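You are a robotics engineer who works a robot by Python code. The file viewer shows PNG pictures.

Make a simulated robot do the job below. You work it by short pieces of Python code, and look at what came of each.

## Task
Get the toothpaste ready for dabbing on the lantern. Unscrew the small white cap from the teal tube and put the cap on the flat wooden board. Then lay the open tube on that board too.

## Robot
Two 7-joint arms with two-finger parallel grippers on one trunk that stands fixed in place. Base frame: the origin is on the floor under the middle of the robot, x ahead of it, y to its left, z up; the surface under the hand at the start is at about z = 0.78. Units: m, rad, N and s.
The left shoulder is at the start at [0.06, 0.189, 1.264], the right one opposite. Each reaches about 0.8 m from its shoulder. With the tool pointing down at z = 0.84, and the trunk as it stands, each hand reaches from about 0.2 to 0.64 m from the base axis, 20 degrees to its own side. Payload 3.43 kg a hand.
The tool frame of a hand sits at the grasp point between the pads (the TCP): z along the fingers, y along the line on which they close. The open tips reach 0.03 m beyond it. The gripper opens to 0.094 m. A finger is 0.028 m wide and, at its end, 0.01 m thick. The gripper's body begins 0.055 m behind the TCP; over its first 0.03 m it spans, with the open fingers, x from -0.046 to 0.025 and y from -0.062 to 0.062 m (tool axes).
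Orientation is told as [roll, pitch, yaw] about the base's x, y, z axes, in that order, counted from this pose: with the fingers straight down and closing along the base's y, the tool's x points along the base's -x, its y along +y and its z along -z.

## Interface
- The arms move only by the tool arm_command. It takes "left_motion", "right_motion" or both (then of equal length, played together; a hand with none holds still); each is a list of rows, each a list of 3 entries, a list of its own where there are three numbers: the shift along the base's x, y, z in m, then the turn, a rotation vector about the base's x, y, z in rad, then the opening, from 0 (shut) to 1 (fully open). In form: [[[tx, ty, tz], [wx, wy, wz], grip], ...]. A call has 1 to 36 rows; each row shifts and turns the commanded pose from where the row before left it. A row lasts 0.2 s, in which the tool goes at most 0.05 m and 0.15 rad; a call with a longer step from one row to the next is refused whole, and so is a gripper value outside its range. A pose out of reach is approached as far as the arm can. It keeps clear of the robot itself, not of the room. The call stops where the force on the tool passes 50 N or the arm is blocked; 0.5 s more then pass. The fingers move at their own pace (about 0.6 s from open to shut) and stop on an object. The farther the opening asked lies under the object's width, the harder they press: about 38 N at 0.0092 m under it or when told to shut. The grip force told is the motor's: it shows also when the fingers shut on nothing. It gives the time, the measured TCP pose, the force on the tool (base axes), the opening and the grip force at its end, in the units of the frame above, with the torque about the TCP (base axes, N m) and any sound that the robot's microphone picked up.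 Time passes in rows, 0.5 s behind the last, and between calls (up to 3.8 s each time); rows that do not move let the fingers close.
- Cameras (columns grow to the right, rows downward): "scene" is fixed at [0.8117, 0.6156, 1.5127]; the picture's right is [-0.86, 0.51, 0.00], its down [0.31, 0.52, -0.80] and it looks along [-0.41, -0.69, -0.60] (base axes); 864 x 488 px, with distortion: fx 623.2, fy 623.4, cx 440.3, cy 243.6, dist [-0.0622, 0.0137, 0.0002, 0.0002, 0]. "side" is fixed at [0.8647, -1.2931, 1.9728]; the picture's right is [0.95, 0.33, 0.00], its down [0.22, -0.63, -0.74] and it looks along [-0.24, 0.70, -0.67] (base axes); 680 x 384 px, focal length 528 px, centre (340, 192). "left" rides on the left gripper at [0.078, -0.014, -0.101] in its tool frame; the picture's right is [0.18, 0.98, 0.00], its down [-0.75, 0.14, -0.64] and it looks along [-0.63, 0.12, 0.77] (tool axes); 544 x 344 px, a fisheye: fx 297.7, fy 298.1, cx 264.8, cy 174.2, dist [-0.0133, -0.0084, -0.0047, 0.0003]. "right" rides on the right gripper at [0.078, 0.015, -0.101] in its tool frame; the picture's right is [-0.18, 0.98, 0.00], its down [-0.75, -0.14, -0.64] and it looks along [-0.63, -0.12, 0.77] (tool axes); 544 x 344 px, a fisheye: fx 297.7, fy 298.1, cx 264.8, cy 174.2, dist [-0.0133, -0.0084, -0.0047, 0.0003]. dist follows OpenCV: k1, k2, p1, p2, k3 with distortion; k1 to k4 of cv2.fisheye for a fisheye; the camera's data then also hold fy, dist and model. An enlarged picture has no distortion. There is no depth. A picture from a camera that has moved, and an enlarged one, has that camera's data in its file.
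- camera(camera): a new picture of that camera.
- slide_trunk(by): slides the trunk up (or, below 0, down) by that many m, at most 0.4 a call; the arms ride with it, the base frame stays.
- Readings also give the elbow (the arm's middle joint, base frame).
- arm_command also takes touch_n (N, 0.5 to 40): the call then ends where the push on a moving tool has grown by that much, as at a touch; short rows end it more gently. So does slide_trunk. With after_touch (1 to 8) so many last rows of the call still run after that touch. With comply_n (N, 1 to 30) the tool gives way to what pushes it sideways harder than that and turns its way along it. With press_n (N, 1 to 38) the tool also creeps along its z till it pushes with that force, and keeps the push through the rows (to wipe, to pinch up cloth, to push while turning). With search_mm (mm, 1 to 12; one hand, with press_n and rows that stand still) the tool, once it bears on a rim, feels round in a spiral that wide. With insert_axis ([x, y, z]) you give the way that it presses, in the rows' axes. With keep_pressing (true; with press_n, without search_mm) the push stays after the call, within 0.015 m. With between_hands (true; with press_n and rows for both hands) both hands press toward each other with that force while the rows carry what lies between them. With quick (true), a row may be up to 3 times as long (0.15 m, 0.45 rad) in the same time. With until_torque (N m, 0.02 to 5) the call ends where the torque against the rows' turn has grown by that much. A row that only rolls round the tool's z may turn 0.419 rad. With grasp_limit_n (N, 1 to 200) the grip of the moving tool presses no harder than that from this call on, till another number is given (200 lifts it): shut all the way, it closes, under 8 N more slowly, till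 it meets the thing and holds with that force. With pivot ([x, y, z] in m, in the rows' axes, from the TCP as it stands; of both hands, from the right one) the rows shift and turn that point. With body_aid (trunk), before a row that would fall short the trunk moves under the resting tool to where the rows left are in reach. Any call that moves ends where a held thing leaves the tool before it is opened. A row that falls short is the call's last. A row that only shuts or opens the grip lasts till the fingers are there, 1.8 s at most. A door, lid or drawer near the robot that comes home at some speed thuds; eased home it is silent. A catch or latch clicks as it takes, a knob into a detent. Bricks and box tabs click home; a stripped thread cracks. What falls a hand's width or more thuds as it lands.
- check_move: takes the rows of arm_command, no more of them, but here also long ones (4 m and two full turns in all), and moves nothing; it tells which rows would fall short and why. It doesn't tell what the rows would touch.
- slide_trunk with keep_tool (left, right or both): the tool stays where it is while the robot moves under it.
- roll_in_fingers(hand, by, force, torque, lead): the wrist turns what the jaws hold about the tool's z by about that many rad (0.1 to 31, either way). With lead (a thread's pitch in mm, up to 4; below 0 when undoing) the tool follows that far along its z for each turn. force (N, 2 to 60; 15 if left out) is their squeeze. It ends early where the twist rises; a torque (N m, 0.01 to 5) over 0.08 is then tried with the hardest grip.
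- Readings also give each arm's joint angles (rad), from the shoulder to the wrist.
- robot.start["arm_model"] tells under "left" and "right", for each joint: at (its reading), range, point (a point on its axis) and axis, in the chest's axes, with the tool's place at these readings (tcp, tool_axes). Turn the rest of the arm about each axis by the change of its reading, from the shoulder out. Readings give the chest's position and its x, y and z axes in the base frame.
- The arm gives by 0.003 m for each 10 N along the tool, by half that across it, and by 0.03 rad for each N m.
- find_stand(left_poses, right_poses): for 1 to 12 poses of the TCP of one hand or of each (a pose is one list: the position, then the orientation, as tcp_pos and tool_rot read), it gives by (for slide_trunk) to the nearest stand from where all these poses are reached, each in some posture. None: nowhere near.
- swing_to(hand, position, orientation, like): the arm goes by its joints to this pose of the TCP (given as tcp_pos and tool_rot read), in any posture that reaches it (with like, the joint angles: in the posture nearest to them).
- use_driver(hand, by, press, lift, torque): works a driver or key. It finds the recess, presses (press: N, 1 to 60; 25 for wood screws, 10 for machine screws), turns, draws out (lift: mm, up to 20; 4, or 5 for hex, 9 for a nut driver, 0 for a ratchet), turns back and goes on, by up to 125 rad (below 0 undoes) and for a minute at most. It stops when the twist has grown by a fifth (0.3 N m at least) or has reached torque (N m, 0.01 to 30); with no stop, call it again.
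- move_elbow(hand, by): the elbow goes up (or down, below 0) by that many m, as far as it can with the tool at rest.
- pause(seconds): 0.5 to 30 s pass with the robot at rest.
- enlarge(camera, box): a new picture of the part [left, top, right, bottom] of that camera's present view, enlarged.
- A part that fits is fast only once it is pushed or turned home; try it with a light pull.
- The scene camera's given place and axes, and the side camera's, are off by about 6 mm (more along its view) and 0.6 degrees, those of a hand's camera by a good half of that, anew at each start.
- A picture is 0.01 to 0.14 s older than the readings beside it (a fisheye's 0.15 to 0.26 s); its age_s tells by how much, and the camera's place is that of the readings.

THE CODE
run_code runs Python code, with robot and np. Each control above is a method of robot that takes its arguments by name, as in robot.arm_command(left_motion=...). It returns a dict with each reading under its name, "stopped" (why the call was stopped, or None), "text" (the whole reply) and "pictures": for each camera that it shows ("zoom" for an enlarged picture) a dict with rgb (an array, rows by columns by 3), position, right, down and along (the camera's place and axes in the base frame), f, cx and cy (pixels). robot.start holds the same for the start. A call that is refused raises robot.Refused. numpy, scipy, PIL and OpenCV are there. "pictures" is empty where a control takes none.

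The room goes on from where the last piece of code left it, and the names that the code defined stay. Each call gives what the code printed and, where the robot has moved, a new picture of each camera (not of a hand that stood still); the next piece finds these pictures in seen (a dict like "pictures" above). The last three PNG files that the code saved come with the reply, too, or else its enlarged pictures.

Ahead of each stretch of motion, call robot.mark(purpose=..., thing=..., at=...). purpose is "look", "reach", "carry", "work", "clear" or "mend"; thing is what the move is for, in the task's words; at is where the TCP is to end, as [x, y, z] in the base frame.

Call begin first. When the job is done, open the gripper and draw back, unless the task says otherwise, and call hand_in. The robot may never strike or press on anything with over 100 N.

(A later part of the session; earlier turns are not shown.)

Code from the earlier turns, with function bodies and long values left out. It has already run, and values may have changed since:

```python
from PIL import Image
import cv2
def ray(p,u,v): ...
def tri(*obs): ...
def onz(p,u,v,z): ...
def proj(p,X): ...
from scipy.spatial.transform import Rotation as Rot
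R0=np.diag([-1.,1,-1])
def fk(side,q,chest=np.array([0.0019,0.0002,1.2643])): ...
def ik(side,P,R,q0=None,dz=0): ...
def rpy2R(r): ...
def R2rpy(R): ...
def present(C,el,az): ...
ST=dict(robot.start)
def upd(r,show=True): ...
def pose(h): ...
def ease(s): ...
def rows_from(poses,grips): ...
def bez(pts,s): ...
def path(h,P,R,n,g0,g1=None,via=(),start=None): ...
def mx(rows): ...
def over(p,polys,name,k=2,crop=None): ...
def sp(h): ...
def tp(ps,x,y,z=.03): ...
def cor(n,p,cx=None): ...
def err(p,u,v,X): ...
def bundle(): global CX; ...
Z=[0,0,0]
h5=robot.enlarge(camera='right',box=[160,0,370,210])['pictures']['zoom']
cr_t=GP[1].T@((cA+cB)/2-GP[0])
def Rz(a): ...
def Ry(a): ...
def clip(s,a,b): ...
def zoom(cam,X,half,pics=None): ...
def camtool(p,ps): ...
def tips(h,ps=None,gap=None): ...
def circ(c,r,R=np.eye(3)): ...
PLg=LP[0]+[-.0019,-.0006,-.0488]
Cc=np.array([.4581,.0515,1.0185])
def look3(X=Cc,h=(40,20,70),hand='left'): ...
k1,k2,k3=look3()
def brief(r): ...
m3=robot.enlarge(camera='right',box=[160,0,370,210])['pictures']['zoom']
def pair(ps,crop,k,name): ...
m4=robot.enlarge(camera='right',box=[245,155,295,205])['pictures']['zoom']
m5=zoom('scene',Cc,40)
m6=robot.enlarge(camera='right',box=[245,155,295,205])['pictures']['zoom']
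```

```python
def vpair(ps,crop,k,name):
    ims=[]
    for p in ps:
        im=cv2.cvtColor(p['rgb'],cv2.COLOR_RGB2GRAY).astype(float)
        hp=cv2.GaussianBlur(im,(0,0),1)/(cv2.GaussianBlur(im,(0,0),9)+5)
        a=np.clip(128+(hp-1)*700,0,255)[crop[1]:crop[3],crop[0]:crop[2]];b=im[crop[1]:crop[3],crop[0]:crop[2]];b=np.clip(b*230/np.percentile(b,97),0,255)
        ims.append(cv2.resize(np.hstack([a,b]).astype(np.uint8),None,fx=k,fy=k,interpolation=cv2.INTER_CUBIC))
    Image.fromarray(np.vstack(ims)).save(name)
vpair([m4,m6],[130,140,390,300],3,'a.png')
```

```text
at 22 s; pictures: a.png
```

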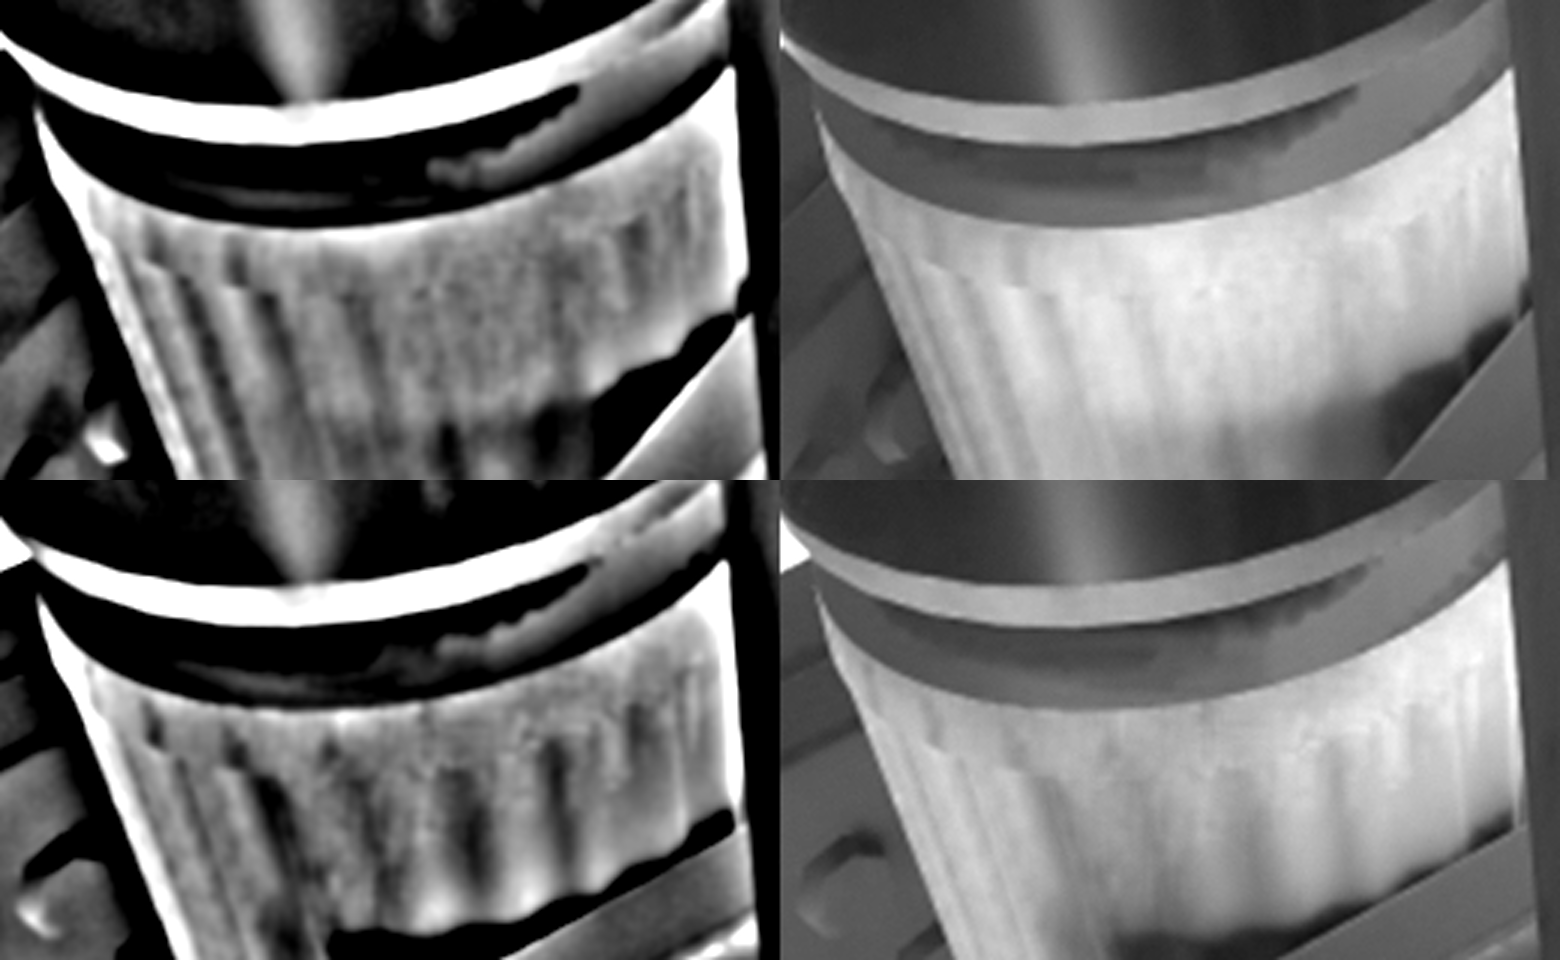

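```python
brief(robot.arm_command(left_motion=[[[0,0,0],[0,0,.065],0.]]*2+[[Z,Z,0.]]*2,until_torque=.25))
m7=robot.enlarge(camera='right',box=[245,155,295,205])['pictures']['zoom']
vpair([m6,m7],[130,140,390,300],3,'a.png')
```

```text
None {'left_tcp_pos': [0.4564, 0.0504, 1.037], 'left_tool_rot': [0.004, 0.006, 1.661], 'left_force': [1.3, -1.0, 2.1], 'left_mean force': [1.08, -0.42, 2.91], 'left_ft_torque': [-0.03, -0.11, -0.29], 'left_finger_gap': 0.0163, 'left_grip_force': 38.3, 'right_tcp_pos': [0.4393, 0.0411, 0.9854], 'right_tool_rot': [0.028, -1.467, 0.517], 'right_force': [-1.0, 0.8, -2.7], 'right_mean force': [-1.44, 0.66, -3.16], 'right_ft_torque': [0.0, 0.05, 0.34], 'right_finger_gap': 0.0248, 'right_grip_force': 29.4}
at 23 s; pictures: scene, left, side, a.png
```

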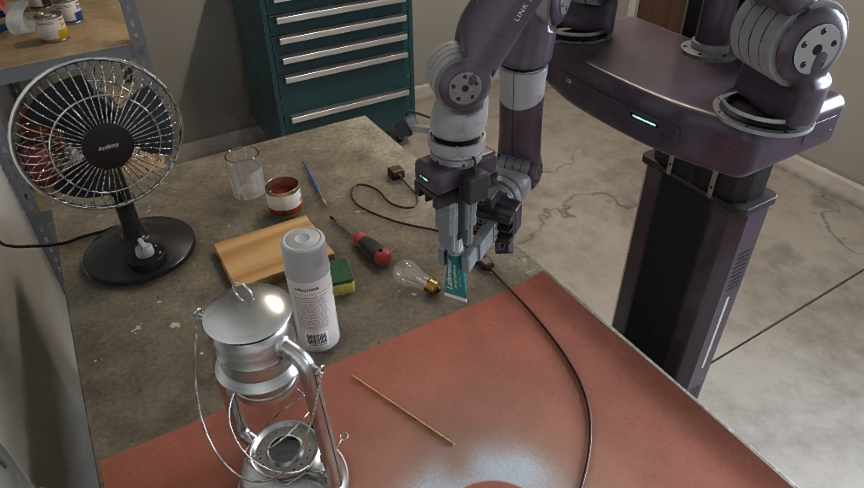

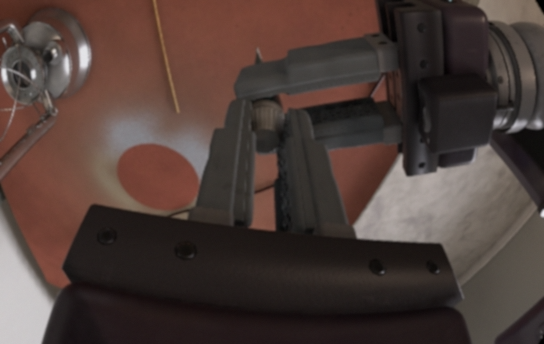

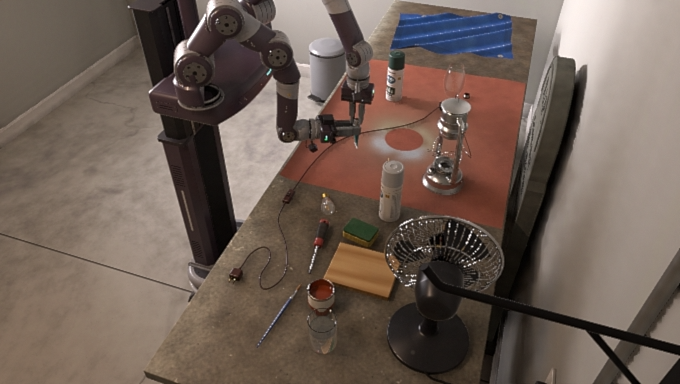

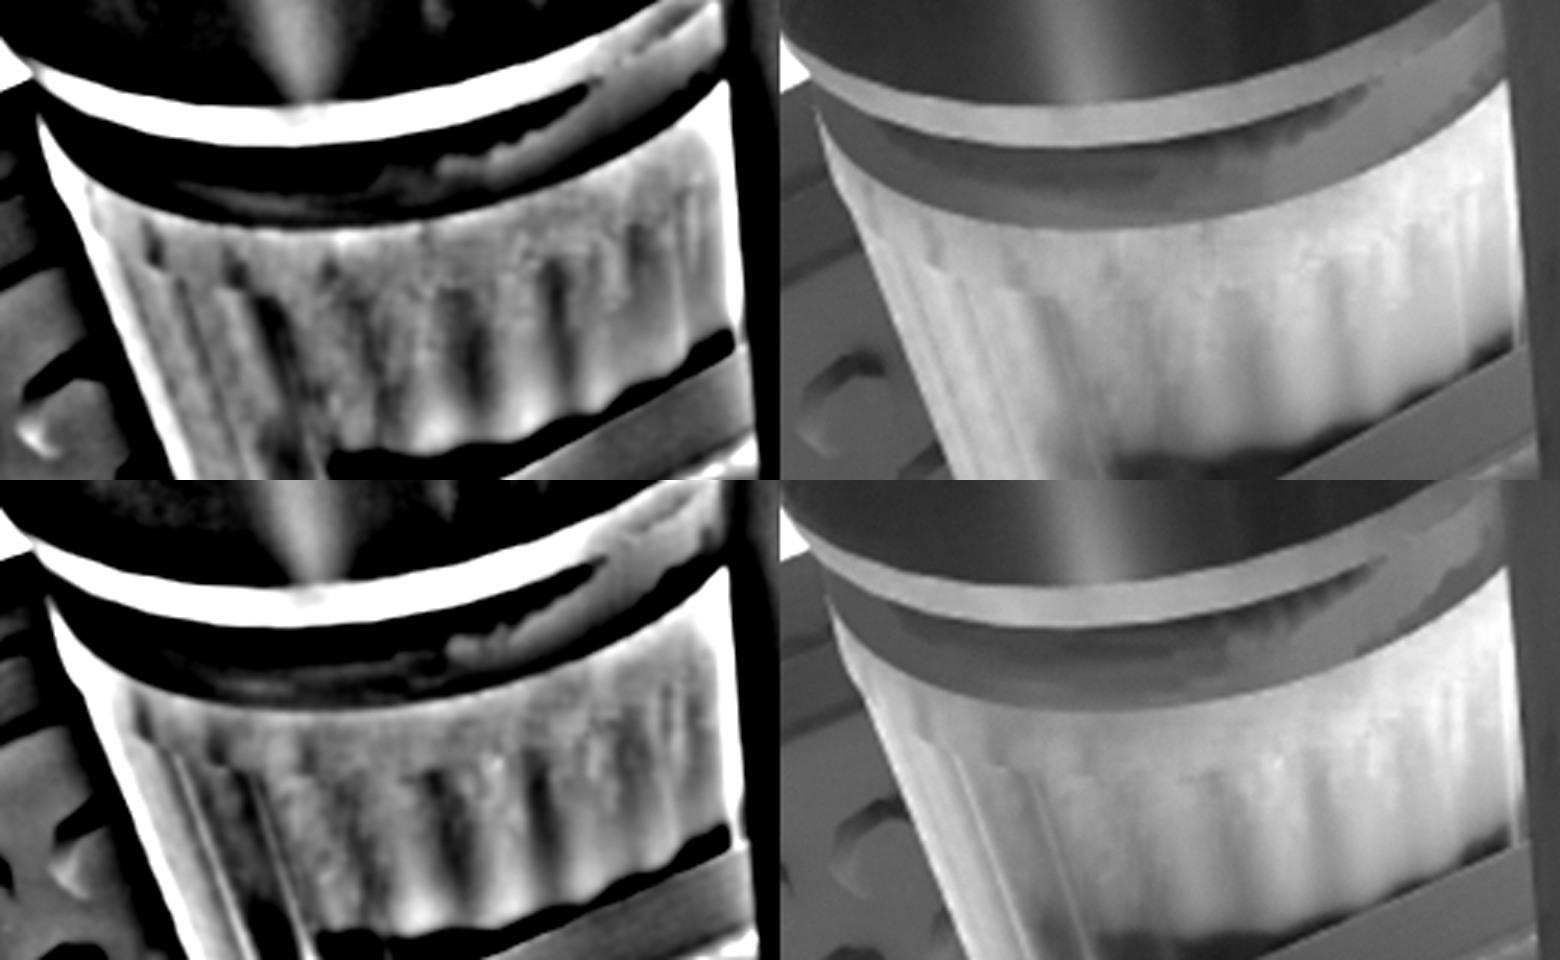

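```python
brief(robot.arm_command(left_motion=[[[0,0,0],[0,0,.08],0.]]*5+[[Z,Z,0.]]*2,until_torque=.3))
m8=robot.enlarge(camera='right',box=[245,155,295,205])['pictures']['zoom']
Image.fromarray(np.hstack([m6['rgb'],m7['rgb'],m8['rgb']])).save('a.png')
Image.fromarray(zoom('scene',Cc-[0,0,.03],60)['rgb']).save('b.png')
```

```text
None {'left_tcp_pos': [0.4562, 0.0503, 1.0373], 'left_tool_rot': [-0.001, 0.007, 2.073], 'left_force': [3.0, -1.4, 2.3], 'left_mean force': [2.14, -1.23, 2.47], 'left_ft_torque': [-0.06, -0.09, -0.06], 'left_finger_gap': 0.0163, 'left_grip_force': 38.2, 'right_tcp_pos': [0.4389, 0.041, 0.9855], 'right_tool_rot': [0.013, -1.468, 0.526], 'right_force': [-2.7, 1.9, -2.4], 'right_mean force': [-2.38, 0.81, -2.77], 'right_ft_torque': [-0.07, 0.01, 0.1], 'right_finger_gap': 0.0247, 'right_grip_force': 29.6}
at 24 s; pictures: scene, left, side, a.png, b.png
```

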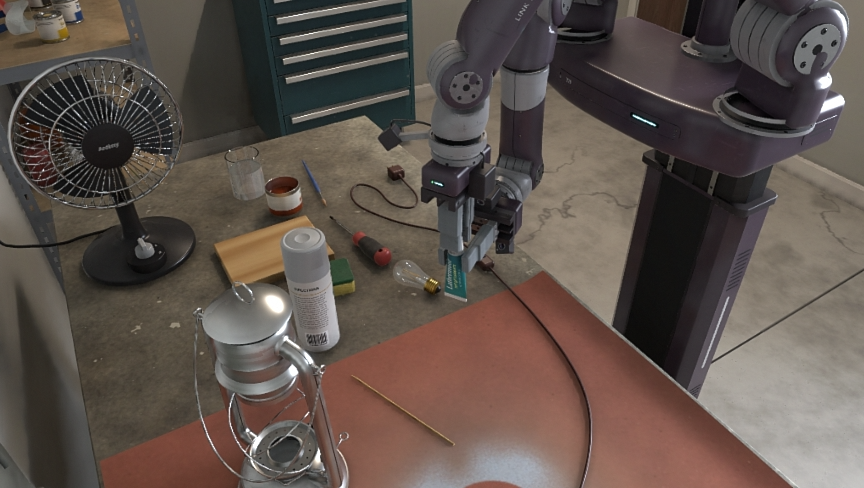

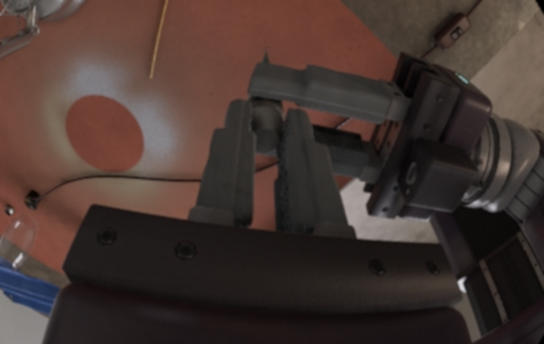

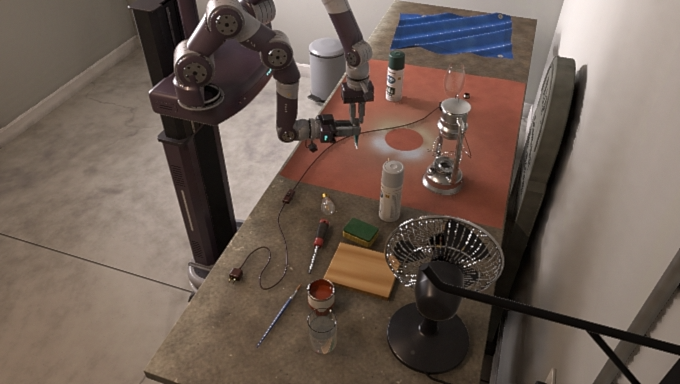

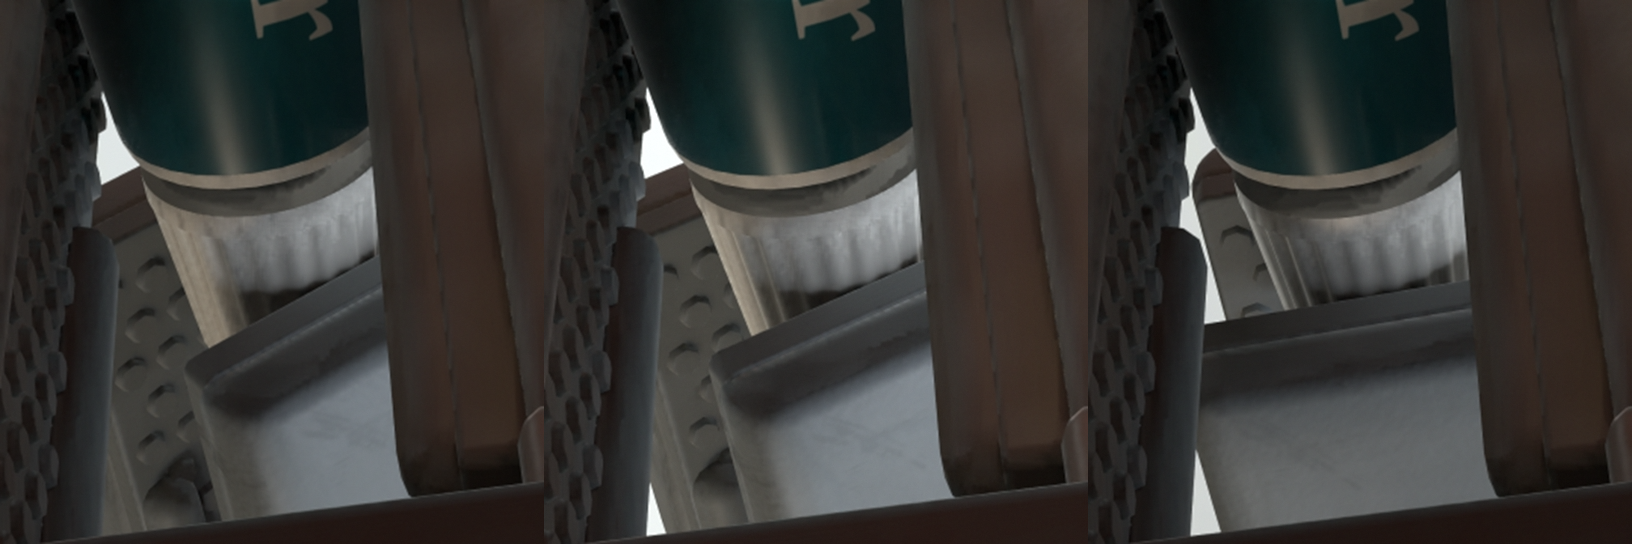

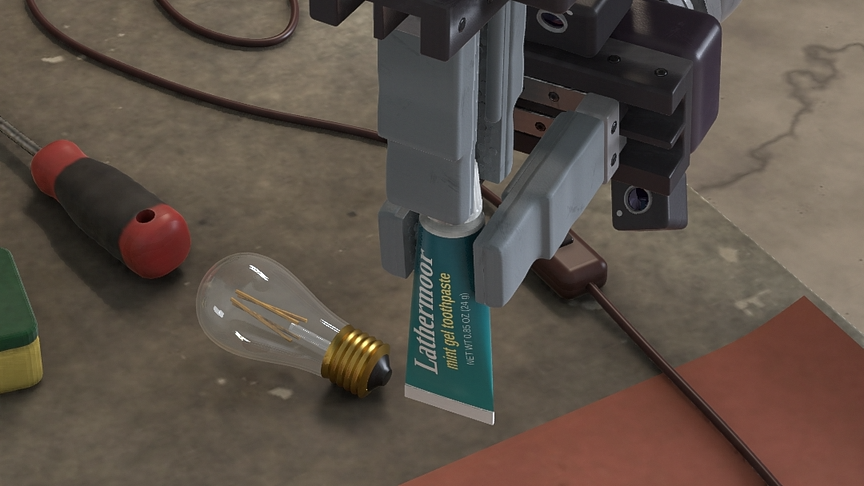

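```python
brief(robot.arm_command(left_motion=[[[.0002,-.00005,.0002],[0,0,.11],0.]]*4+[[Z,Z,0.]]*2,until_torque=.3))
if abs(ST['left_ft_torque'][2])<.09:
    brief(robot.arm_command(right_motion=[[Z,Z,0.]],grasp_limit_n=7))
m9=robot.enlarge(camera='right',box=[245,155,295,205])['pictures']['zoom']
m1=zoom('left',Cc,70);m2=zoom('scene',Cc-[0,0,.03],60)
```

```text
None {'left_tcp_pos': [0.4573, 0.0505, 1.0373], 'left_tool_rot': [-0.003, 0.007, 2.513], 'left_force': [2.0, 0.3, 1.0], 'left_mean force': [1.98, 0.37, 1.24], 'left_ft_torque': [0.05, -0.1, -0.03], 'left_finger_gap': 0.0163, 'left_grip_force': 38.1, 'right_tcp_pos': [0.4392, 0.0407, 0.9856], 'right_tool_rot': [0.023, -1.467, 0.512], 'right_force': [-2.1, -1.3, -2.1], 'right_mean force': [-2.28, -0.79, -1.42], 'right_ft_torque': [0.0, -0.01, 0.02], 'right_finger_gap': 0.0248, 'right_grip_force': 29.0}
None {'left_tcp_pos': [0.4572, 0.0507, 1.0371], 'left_tool_rot': [-0.002, 0.006, 2.512], 'left_force': [1.1, 0.8, 1.4], 'left_mean force': [1.28, 1.09, 1.34], 'left_ft_torque': [0.07, -0.07, 0.01], 'left_finger_gap': 0.0163, 'left_grip_force': 38.1, 'right_tcp_pos': [0.4391, 0.041, 0.9854], 'right_tool_rot': [0.027, -1.467, 0.505], 'right_force': [-0.9, -2.2, -1.7], 'right_mean force': [-1.57, -0.75, -1.46], 'right_ft_torque': [0.01, 0.02, -0.03], 'right_finger_gap': 0.0253, 'right_grip_force': 10.1}
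at 26 s; pictures: scene, left, side, 115_zoom.png, 117_zoom.png, 118_zoom.png
```

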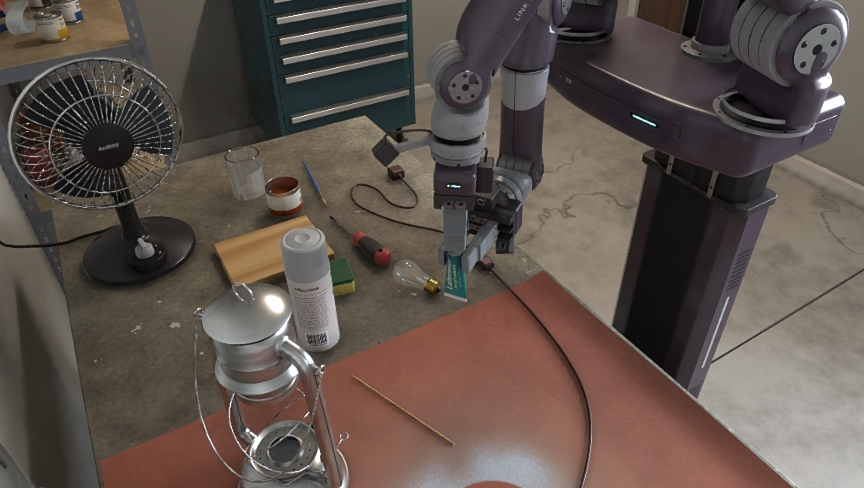

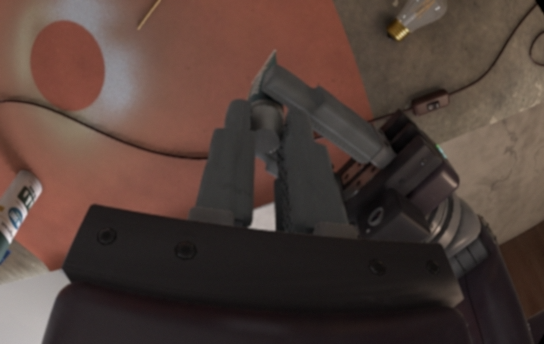

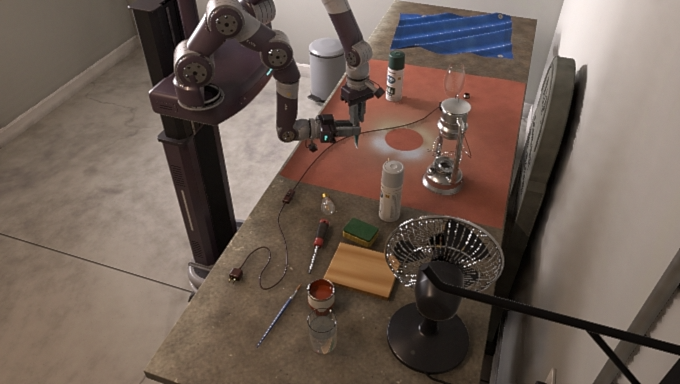

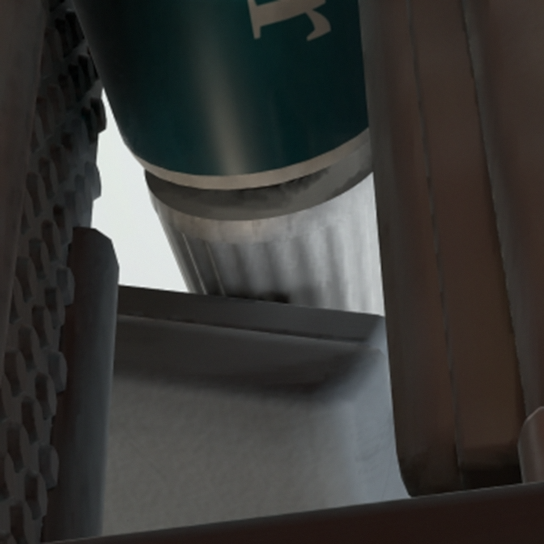

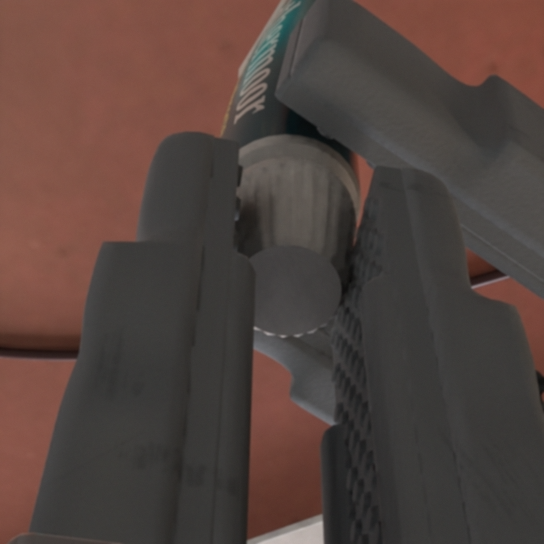

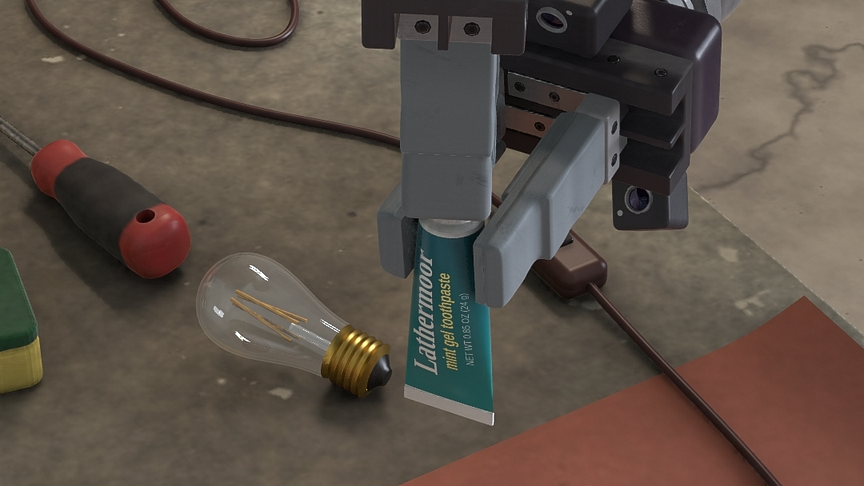

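```python
r=upd(robot.roll_in_fingers(hand='left',by=-9.5,force=10,lead=-2.5))
m10=robot.enlarge(camera='right',box=[235,155,305,225])['pictures']['zoom']
m1=zoom('left',Cc,70);m2=zoom('scene',Cc-[0,0,.03],60)
```

```text
time: 46.7
left_tcp_pos: [0.4561, 0.0515, 1.0454]
left_tool_rot: [-0.002, -0.005, 2.346]
left_force: [0.0, 0.1, 0.0]
left_ft_torque: [0.0, -0.01, -0.01]
left_finger_gap: 0.0169
left_grip_force: 10.0
left_joint angles: [-0.337, 0.555, 0.452, 1.529, -0.002, 0.607, 2.686]
left_elbow: [0.2833, 0.1128, 1.4553]
right_tcp_pos: [0.439, 0.0409, 0.9867]
right_tool_rot: [0.032, -1.471, 0.504]
right_force: [0.7, -0.5, 0.3]
right_ft_torque: [0.0, 0.03, 0.01]
right_finger_gap: 0.0253
right_grip_force: 9.7
right_joint angles: [-0.557, 0.684, 1.386, 1.143, 0.021, -1.545, 0.003]
right_elbow: [0.248, -0.0698, 1.2799]
trunk travel left (down, up): [-0.836, 0.154]
chest position: [0.0012, 0.0002, 1.2639]
chest axes: [[1.0, 0.0, -0.0017], [0.0, 1.0, -0.0002], [0.0017, 0.0002, 1.0]]
fingers rolled: -6.109
strokes: 3
stopped: it has come off its thread and is still held
at 47 s; pictures: scene, left, side, 121_zoom.png, 123_zoom.png, 124_zoom.png
```

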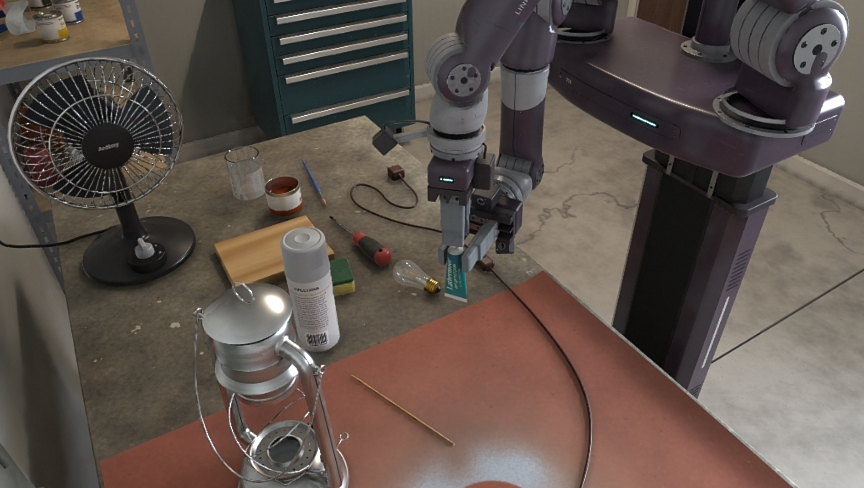

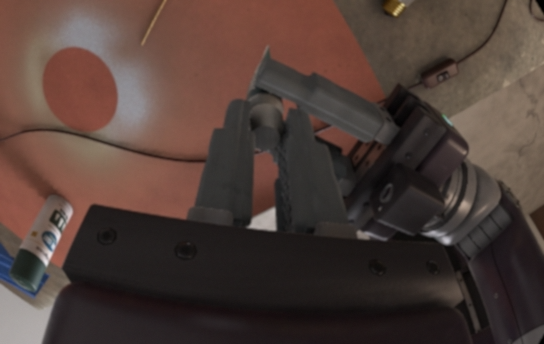

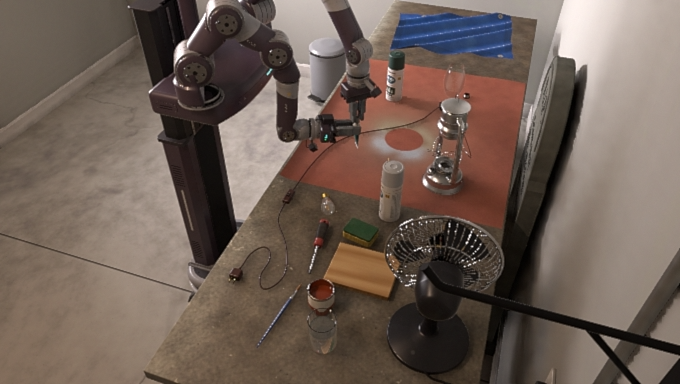

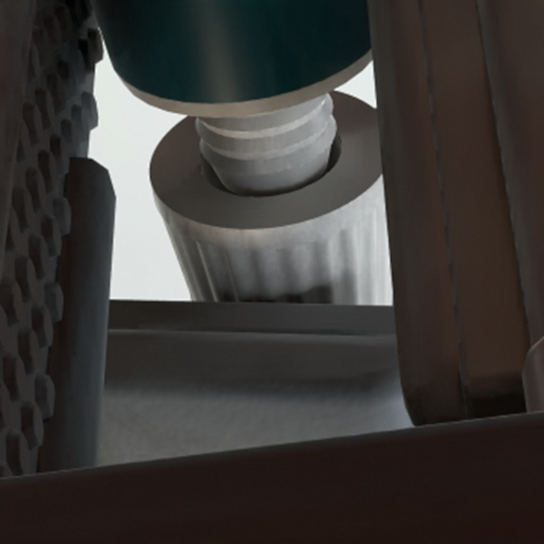

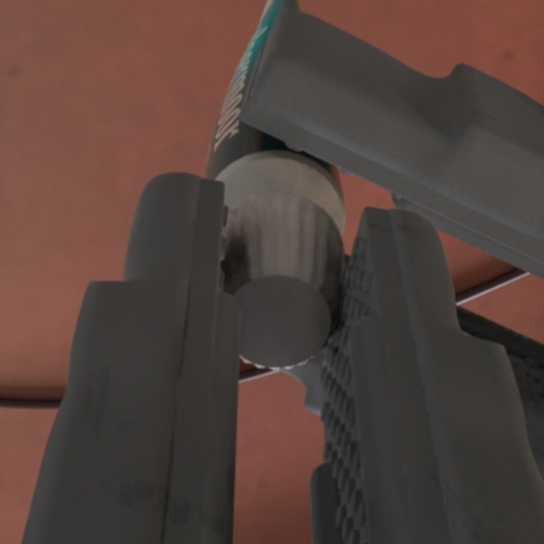

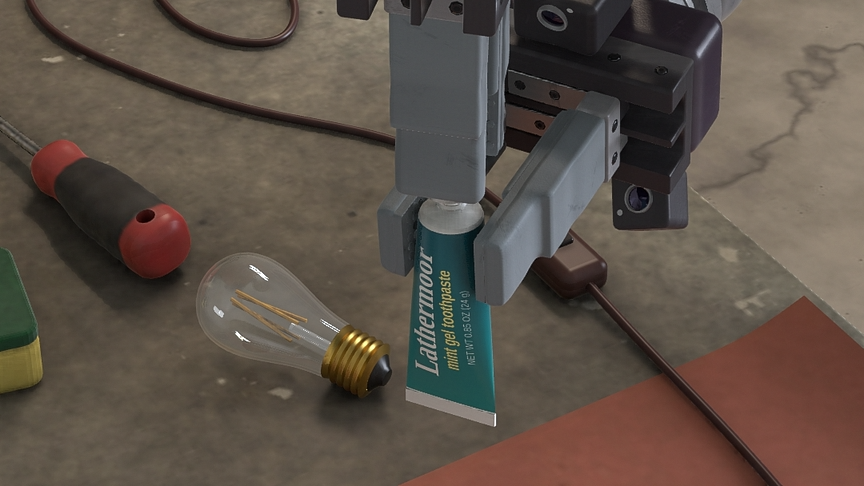

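```python
LP=pose('left');RP=pose('right')
def Lpose(c,th,spin=2.85):
    a=np.arctan2(c[1]-.189,c[0]-.06);R=Rz(a)@Ry(-np.radians(th))@Rz(spin)@R0
    return np.array(c)-R[:,2]*.037,R
for dz in (.16,.2):
  for th in (23,25,27,29):
    P,R=Lpose([.540,-.302,.804+dz],th)
    print(dz,th,ik('left',P,R,q0=[-.8,1.3,0,.7,0,.6,2.85]),robot.check_move(left_motion=path('left',P,R,6,0),right_motion=path('right',[.42,-.43,.99],Rz(-1.15)@RP[1],6,0))['text'][:330])
for P,yaw in (([.56,-.368,.832],-130),([.555,-.365,.832],-135)):
  print(P,[ik('right',np.array(P),rpy2R([0,0,np.radians(yaw)]),q0=[.35,1.5,.3,.55,0,.75,1.9],dz=dz) for dz in (0,-.05,-.1)],robot.find_stand(right_poses=[P+[0,0,np.radians(yaw)]])['text'])
```

```text
0.16 23 (array([-0.8 ,  1.7 , -0.21,  0.34,  0.  ,  0.9 ,  2.85]), np.float64(0.0019), np.float64(0.008)) left hand would fall short: row 6 (row 6: the arm is stretched; short by 0.004 m and 0.0 rad; no clear posture reaches the last pose from here; with body_aid the robot looks for a place from which the rows are in reach)
0.16 25 (array([-0.8 ,  1.55, -0.1 ,  0.49,  0.  ,  0.75,  2.85]), np.float64(0.0), np.float64(0.0)) every row is in reach
0.16 27 (array([-0.8 ,  1.46, -0.02,  0.6 ,  0.  ,  0.63,  2.85]), np.float64(0.0), np.float64(0.0)) every row is in reach
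0.16 29 (array([-0.8 ,  1.39,  0.03,  0.68,  0.  ,  0.54,  2.85]), np.float64(0.0), np.float64(0.0)) every row is in reach
0.2 23 (array([-0.8 ,  1.58, -0.21,  0.46,  0.  ,  0.91,  2.85]), np.float64(0.0003), np.float64(0.002)) every row is in reach
0.2 25 (array([-0.8 ,  1.42, -0.07,  0.58,  0.  ,  0.77,  2.85]), np.float64(0.0), np.float64(0.0)) every row is in reach
0.2 27 (array([-0.8 ,  1.35, -0.01,  0.67,  0.  ,  0.66,  2.85]), np.float64(0.0), np.float64(0.0)) every row is in reach
0.2 29 (array([-0.8 ,  1.29,  0.03,  0.74,  0.  ,  0.57,  2.85]), np.float64(0.0), np.float64(0.0)) every row is in reach
[0.56, -0.368, 0.832] [(array([ 0.34,  1.6 ,  0.21,  0.48, -0.  ,  0.85,  1.93]), np.float64(0.0), np.float64(0.0)), (array([ 0.34,  1.36,  0.32,  0.63, -0.  ,  0.82,  1.93]), np.float64(0.0), np.float64(0.0)), (array([ 0.34,  1.19,  0.36,  0.75, -0.  ,  0.84,  1.93]), np.float64(0.0), np.float64(0.0))] by: -0.2
[0.555, -0.365, 0.832] [(array([ 0.34,  1.55,  0.26,  0.52, -0.  ,  0.81,  2.01]), np.float64(0.0), np.float64(0.0)), (array([ 0.34,  1.33,  0.35,  0.67, -0.  ,  0.8 ,  2.01]), np.float64(0.0), np.float64(0.0)), (array([ 0.34,  1.16,  0.38,  0.78, -0.  ,  0.81,  2.01]), np.float64(0.0), np.float64(0.0))] by: -0.2
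at 47 s; pictures: scene, side
```

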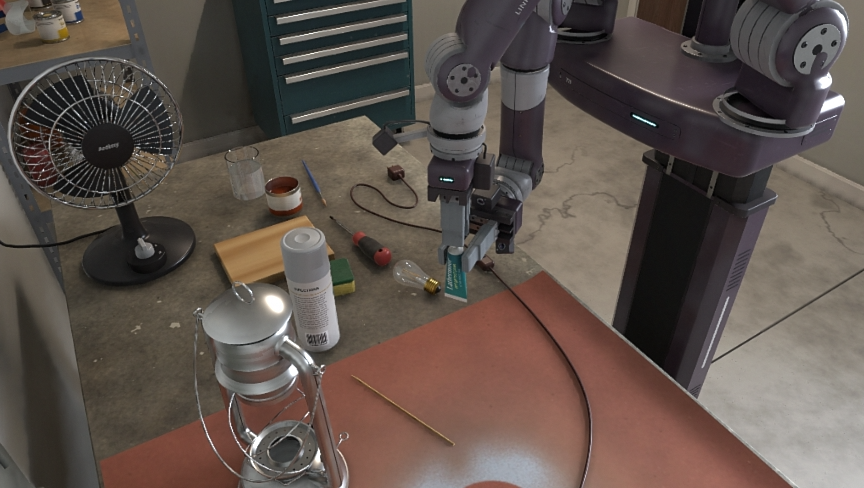

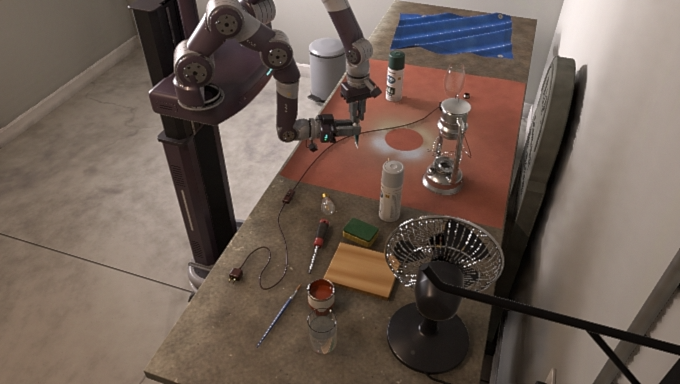

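```python
print([ik('right',np.array([.56,-.368,z]),rpy2R([0,0,np.radians(-130)]),q0=[.35,1.5,.3,.55,0,.75,1.9],dz=-.19) for z in (.832,.86,.9)])
n=24;SH=np.array([.06,-.189,0])
pr=[]
for i in range(n+1):
    s=clip(i/n,.14,.78);Q=Rz(np.radians(-68)*s);v=RP[0]-SH;v=v*np.array([1-.05*s,1-.05*s,1])
    pr.append((SH+Q@v,Q@RP[1]))
PH,RH=Lpose([.540,-.302,.804+.19+.025],25.5)
w=Rot.from_matrix(RH@LP[1].T).as_rotvec();pl=[]
for i in range(n+1):
    s=clip(i/n,.27,1);u=clip(i/n,0,.2)
    pl.append((LP[0]+np.array([0,0,.022])*u+(PH-LP[0]-[0,0,.022])*s,Rot.from_rotvec(w*s).as_matrix()@LP[1]))
rr=rows_from(pr,[0]*n);lr=rows_from(pl,[0]*n);print(mx(rr),mx(lr))
ql,qr=ST['left_joint angles'],ST['right_joint angles']
for i in range(0,n+1,3):
    ql,e,_=ik('left',*pl[i],q0=ql);qr,e2,_=ik('right',*pr[i],q0=qr);print(i,pl[i][0].round(3),ql,e,tp(pr[i],*cr_t).round(3),e2)
for dz in (-.05,-.1,-.15,-.19):
    qr,e2,_=ik('right',*pr[-1],q0=qr,dz=dz);print(qr,e2)
print(robot.check_move(left_motion=lr,right_motion=rr)['text'])
```

```text
[(array([ 0.34,  1.02,  0.23,  0.98, -0.  ,  0.91,  1.93]), np.float64(0.0), np.float64(0.0)), (array([ 0.34,  1.16, -0.21,  1.28, -0.  ,  0.91,  1.93]), np.float64(0.0004), np.float64(0.004)), (array([ 0.34,  1.06, -0.21,  1.35, -0.  ,  0.91,  1.93]), np.float64(0.0038), np.float64(0.039))]
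(np.float64(0.04992581623189882), np.float64(0.11532122486691905)) (np.float64(0.029914003278165683), np.float64(0.04573917510797875))
0 [0.456 0.052 1.045] [-0.34  0.56  0.45  1.52 -0.01  0.61  2.69] 0.0 [0.46  0.052 0.911] 0.0
3 [0.456 0.052 1.06 ] [-0.34  0.53  0.44  1.53 -0.01  0.64  2.69] 0.0 [0.46  0.052 0.911] 0.0
6 [0.456 0.052 1.067] [-0.34  0.52  0.44  1.53 -0.01  0.66  2.69] 0.0 [0.479 0.013 0.911] 0.0
9 [0.46  0.032 1.067] [-0.37  0.54  0.43  1.51  0.01  0.65  2.7 ] 0.0 [ 0.513 -0.107  0.911] 0.0
12 [ 0.473 -0.029  1.064] [-0.48  0.61  0.4   1.42  0.03  0.61  2.73] 0.0 [ 0.508 -0.262  0.911] 0.0
15 [ 0.491 -0.113  1.06 ] [-0.6   0.75  0.34  1.25  0.04  0.59  2.78] 0.0 [ 0.46  -0.392  0.911] 0.0
18 [ 0.509 -0.198  1.056] [-0.71  0.95  0.24  1.02  0.03  0.61  2.82] 0.0 [ 0.418 -0.453  0.911] 0.0
21 [ 0.523 -0.264  1.054] [-0.77  1.19  0.1   0.75  0.01  0.69  2.84] 0.0 [ 0.416 -0.456  0.911] 0.0
24 [ 0.529 -0.291  1.052] [-0.8   1.35  0.    0.58  0.    0.76  2.85] 0.0 [ 0.416 -0.456  0.911] 0.0
[ 0.63  0.44  1.42  1.38  0.02 -1.57  0.  ] 0.0
[ 0.63  0.23  1.38  1.58  0.02 -1.51  0.  ] 0.0
[ 0.63  0.05  1.3   1.75  0.02 -1.42  0.  ] 0.0
[ 0.63 -0.09  1.21  1.87  0.02 -1.33 -0.  ] 0.0
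every row is in reach
at 47 s; pictures: scene, side
```

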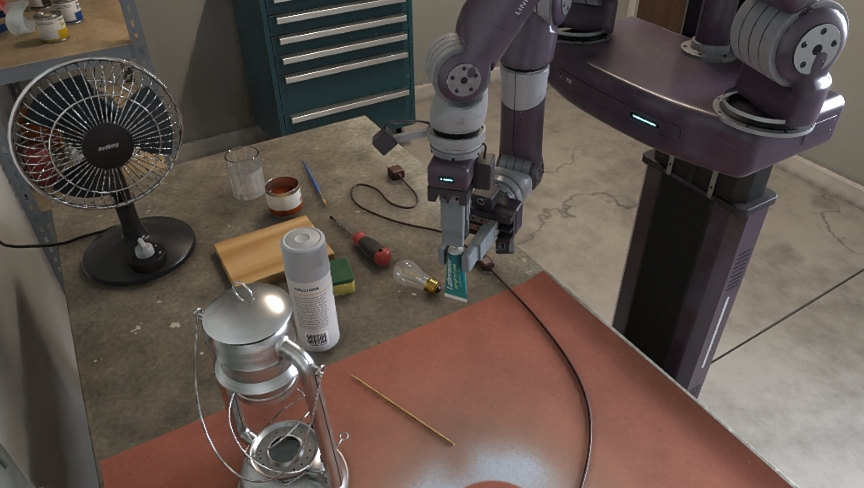

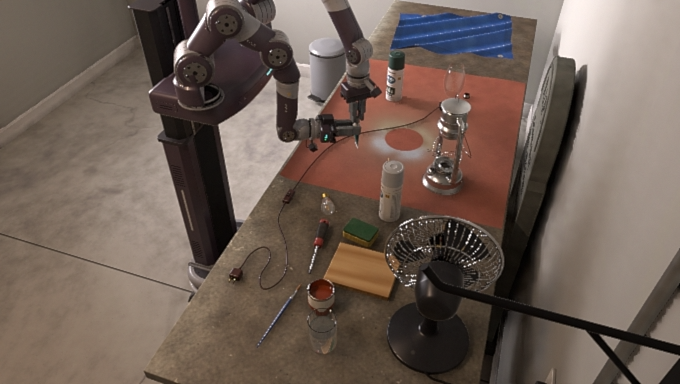

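```python
robot.mark(purpose='carry',thing='white cap',at=(PH-[0,0,.215]).tolist())
r=upd(robot.arm_command(left_motion=lr,right_motion=rr,grasp_limit_n=4))
LP=pose('left');RP=pose('right')
n1=zoom('scene',tp(LP,0,0,.025),30);n2=zoom('side',tp(LP,0,0,.025),22);n3=zoom('scene',tp(RP,0,0,.025),40)
```

```text
time: 52.6
left_tcp_pos: [0.5295, -0.2918, 1.0522]
left_tool_rot: [-0.139, 0.425, 2.028]
left_force: [-0.3, 0.0, -0.5]
left_ft_torque: [0.02, 0.02, 0.0]
left_finger_gap: 0.0172
left_grip_force: 4.1
left_joint angles: [-0.796, 1.307, 0.044, 0.595, -0.003, 0.749, 2.855]
left_elbow: [0.2811, -0.0358, 1.3065]
right_tcp_pos: [0.3974, -0.4403, 0.9876]
right_tool_rot: [0.039, -1.475, -0.686]
right_force: [1.0, -0.6, -0.8]
right_ft_torque: [0.02, 0.02, 0.03]
right_finger_gap: 0.0253
right_grip_force: 4.7
right_joint angles: [0.632, 0.656, 1.424, 1.201, 0.017, -1.618, 0.005]
right_elbow: [0.2361, -0.317, 1.2843]
left joints allow a turn about the tool's z of: [5.76, -0.175]
right joints allow a turn about the tool's z of: [2.967, -2.967]
trunk travel left (down, up): [-0.836, 0.154]
chest position: [0.0021, -0.0021, 1.2648]
chest axes: [[1.0, 0.0, -0.0016], [0.0, 1.0, 0.0018], [0.0016, -0.0018, 1.0]]
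at 53 s; pictures: scene, right, left, side, 140_zoom.png, 141_zoom.png, 142_zoom.png
```

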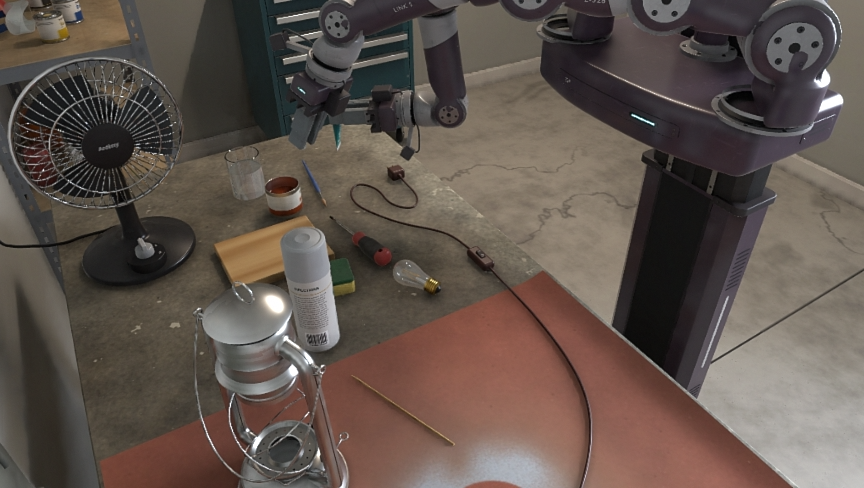

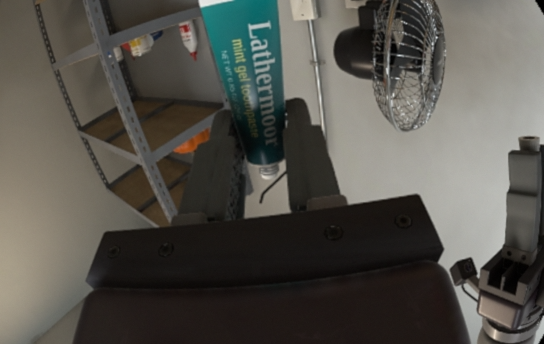

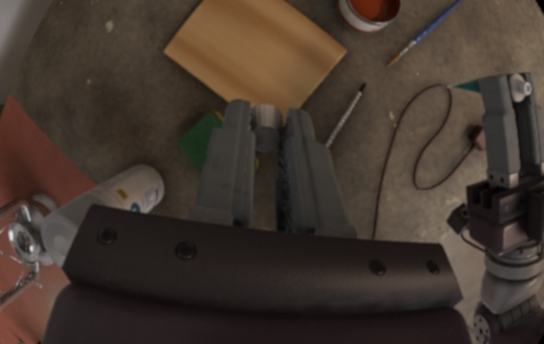

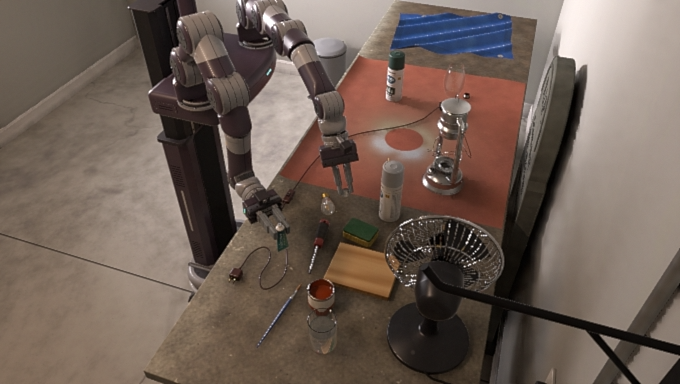

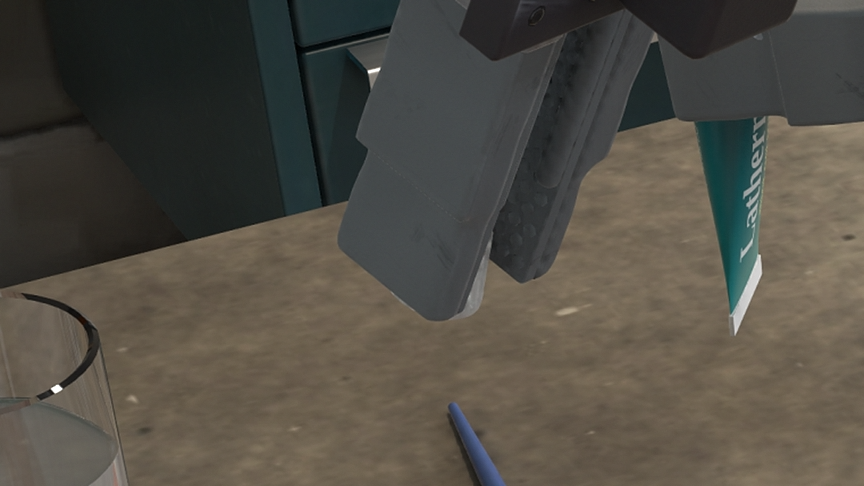

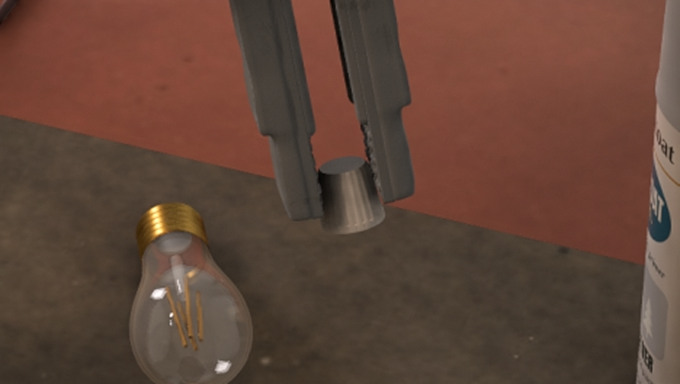

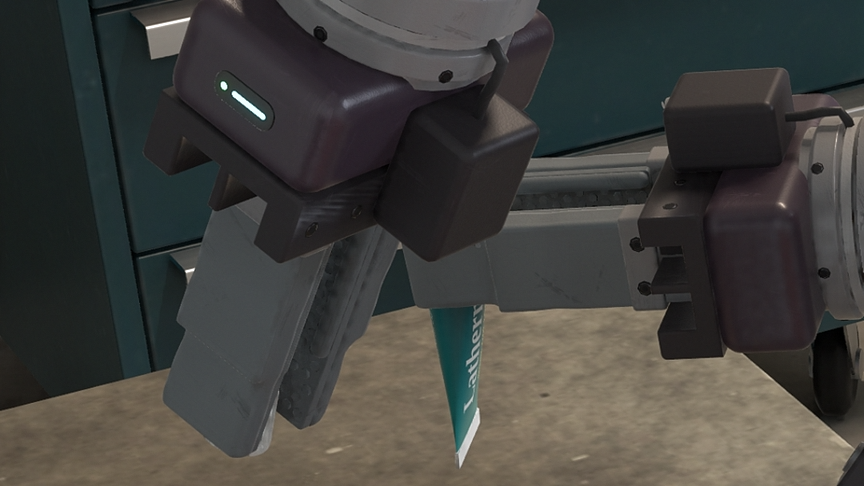

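```python
print('chest led',tri((cor('scene',seen['scene']),643,120),(cor('side',seen['side']),269,72)))
o1=robot.enlarge(camera='left',box=[490,60,544,120])['pictures']['zoom']
o2=robot.enlarge(camera='left',box=[150,0,370,160])['pictures']['zoom']
o3=robot.enlarge(camera='right',box=[490,120,544,180])['pictures']['zoom']
```

```text
chest led (array([0.152 , 0.0694, 1.119 ]), [0.0004, 0.0004])
at 53 s; pictures: 144_zoom.png, 145_zoom.png, 146_zoom.png
```

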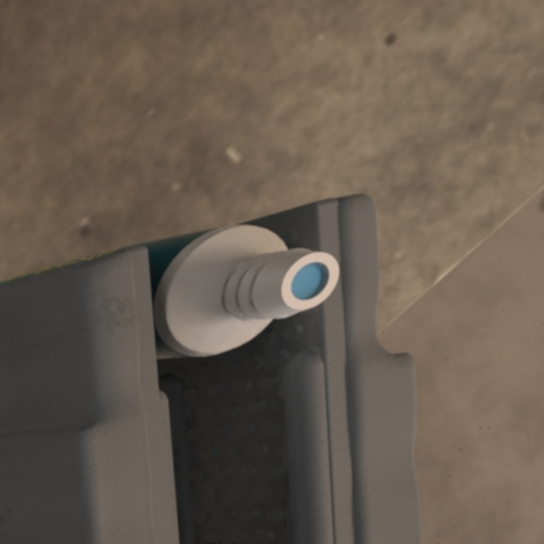

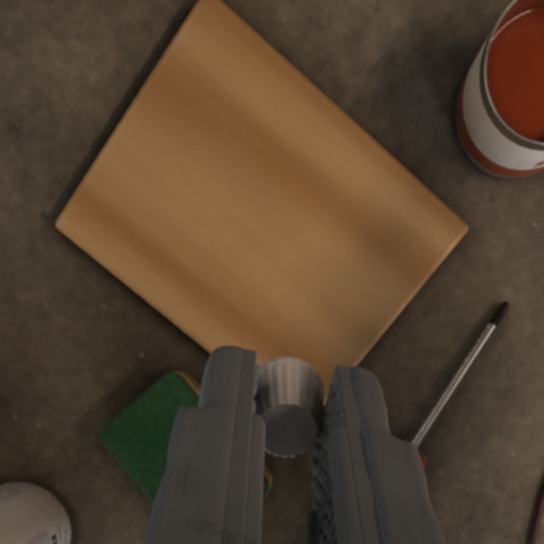

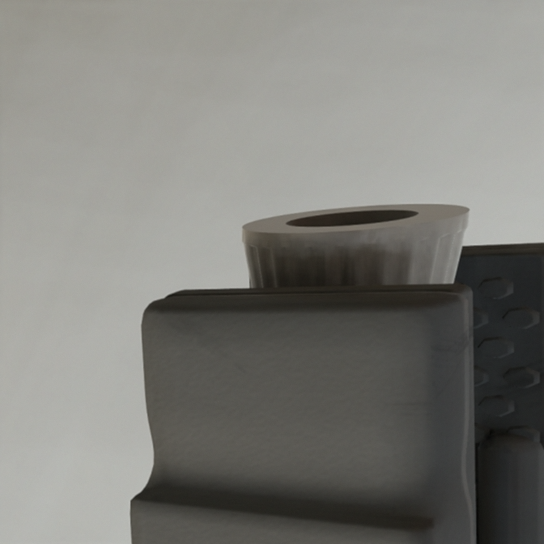

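```python
r=upd(robot.slide_trunk(by=-.195,keep_tool='right'))
LP=pose('left');RP=pose('right')
n2=zoom('side',tp(LP,0,0,.04),24);n3=robot.enlarge(camera='left',box=[170,40,370,220])['pictures']['zoom'];n4=zoom('right',tp(LP,0,0,.04),45)
print(tp(LP,0,0,.0353))
```

```text
time: 55.0
left_tcp_pos: [0.5276, -0.2914, 1.0188]
left_tool_rot: [-0.136, 0.423, 2.028]
left_force: [-0.3, 0.4, -0.4]
left_ft_torque: [-0.02, 0.02, 0.01]
left_finger_gap: 0.0172
left_grip_force: 4.7
left_joint angles: [-0.798, 1.319, 0.11, 0.522, -0.003, 0.745, 2.857]
left_elbow: [0.2822, -0.0361, 1.272]
right_tcp_pos: [0.3985, -0.4418, 0.9888]
right_tool_rot: [0.039, -1.475, -0.688]
right_force: [0.9, 0.1, -1.2]
right_ft_torque: [0.01, 0.02, 0.0]
right_finger_gap: 0.0253
right_grip_force: 4.5
right_joint angles: [0.63, 0.545, 1.463, 1.246, 0.019, -1.59, 0.005]
right_elbow: [0.2333, -0.311, 1.2831]
right hand out of reach, approached as far as the arm can: row 1
trunk travel left (down, up): [-0.818, 0.172]
chest position: [0.0024, -0.0016, 1.2454]
chest axes: [[1.0, 0.0, -0.0017], [0.0, 1.0, 0.0019], [0.0017, -0.0019, 1.0]]
[ 0.53823211 -0.30216945  0.98690851]
at 55 s; pictures: scene, left, side, 148_zoom.png, 149_zoom.png, 151_zoom.png
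```

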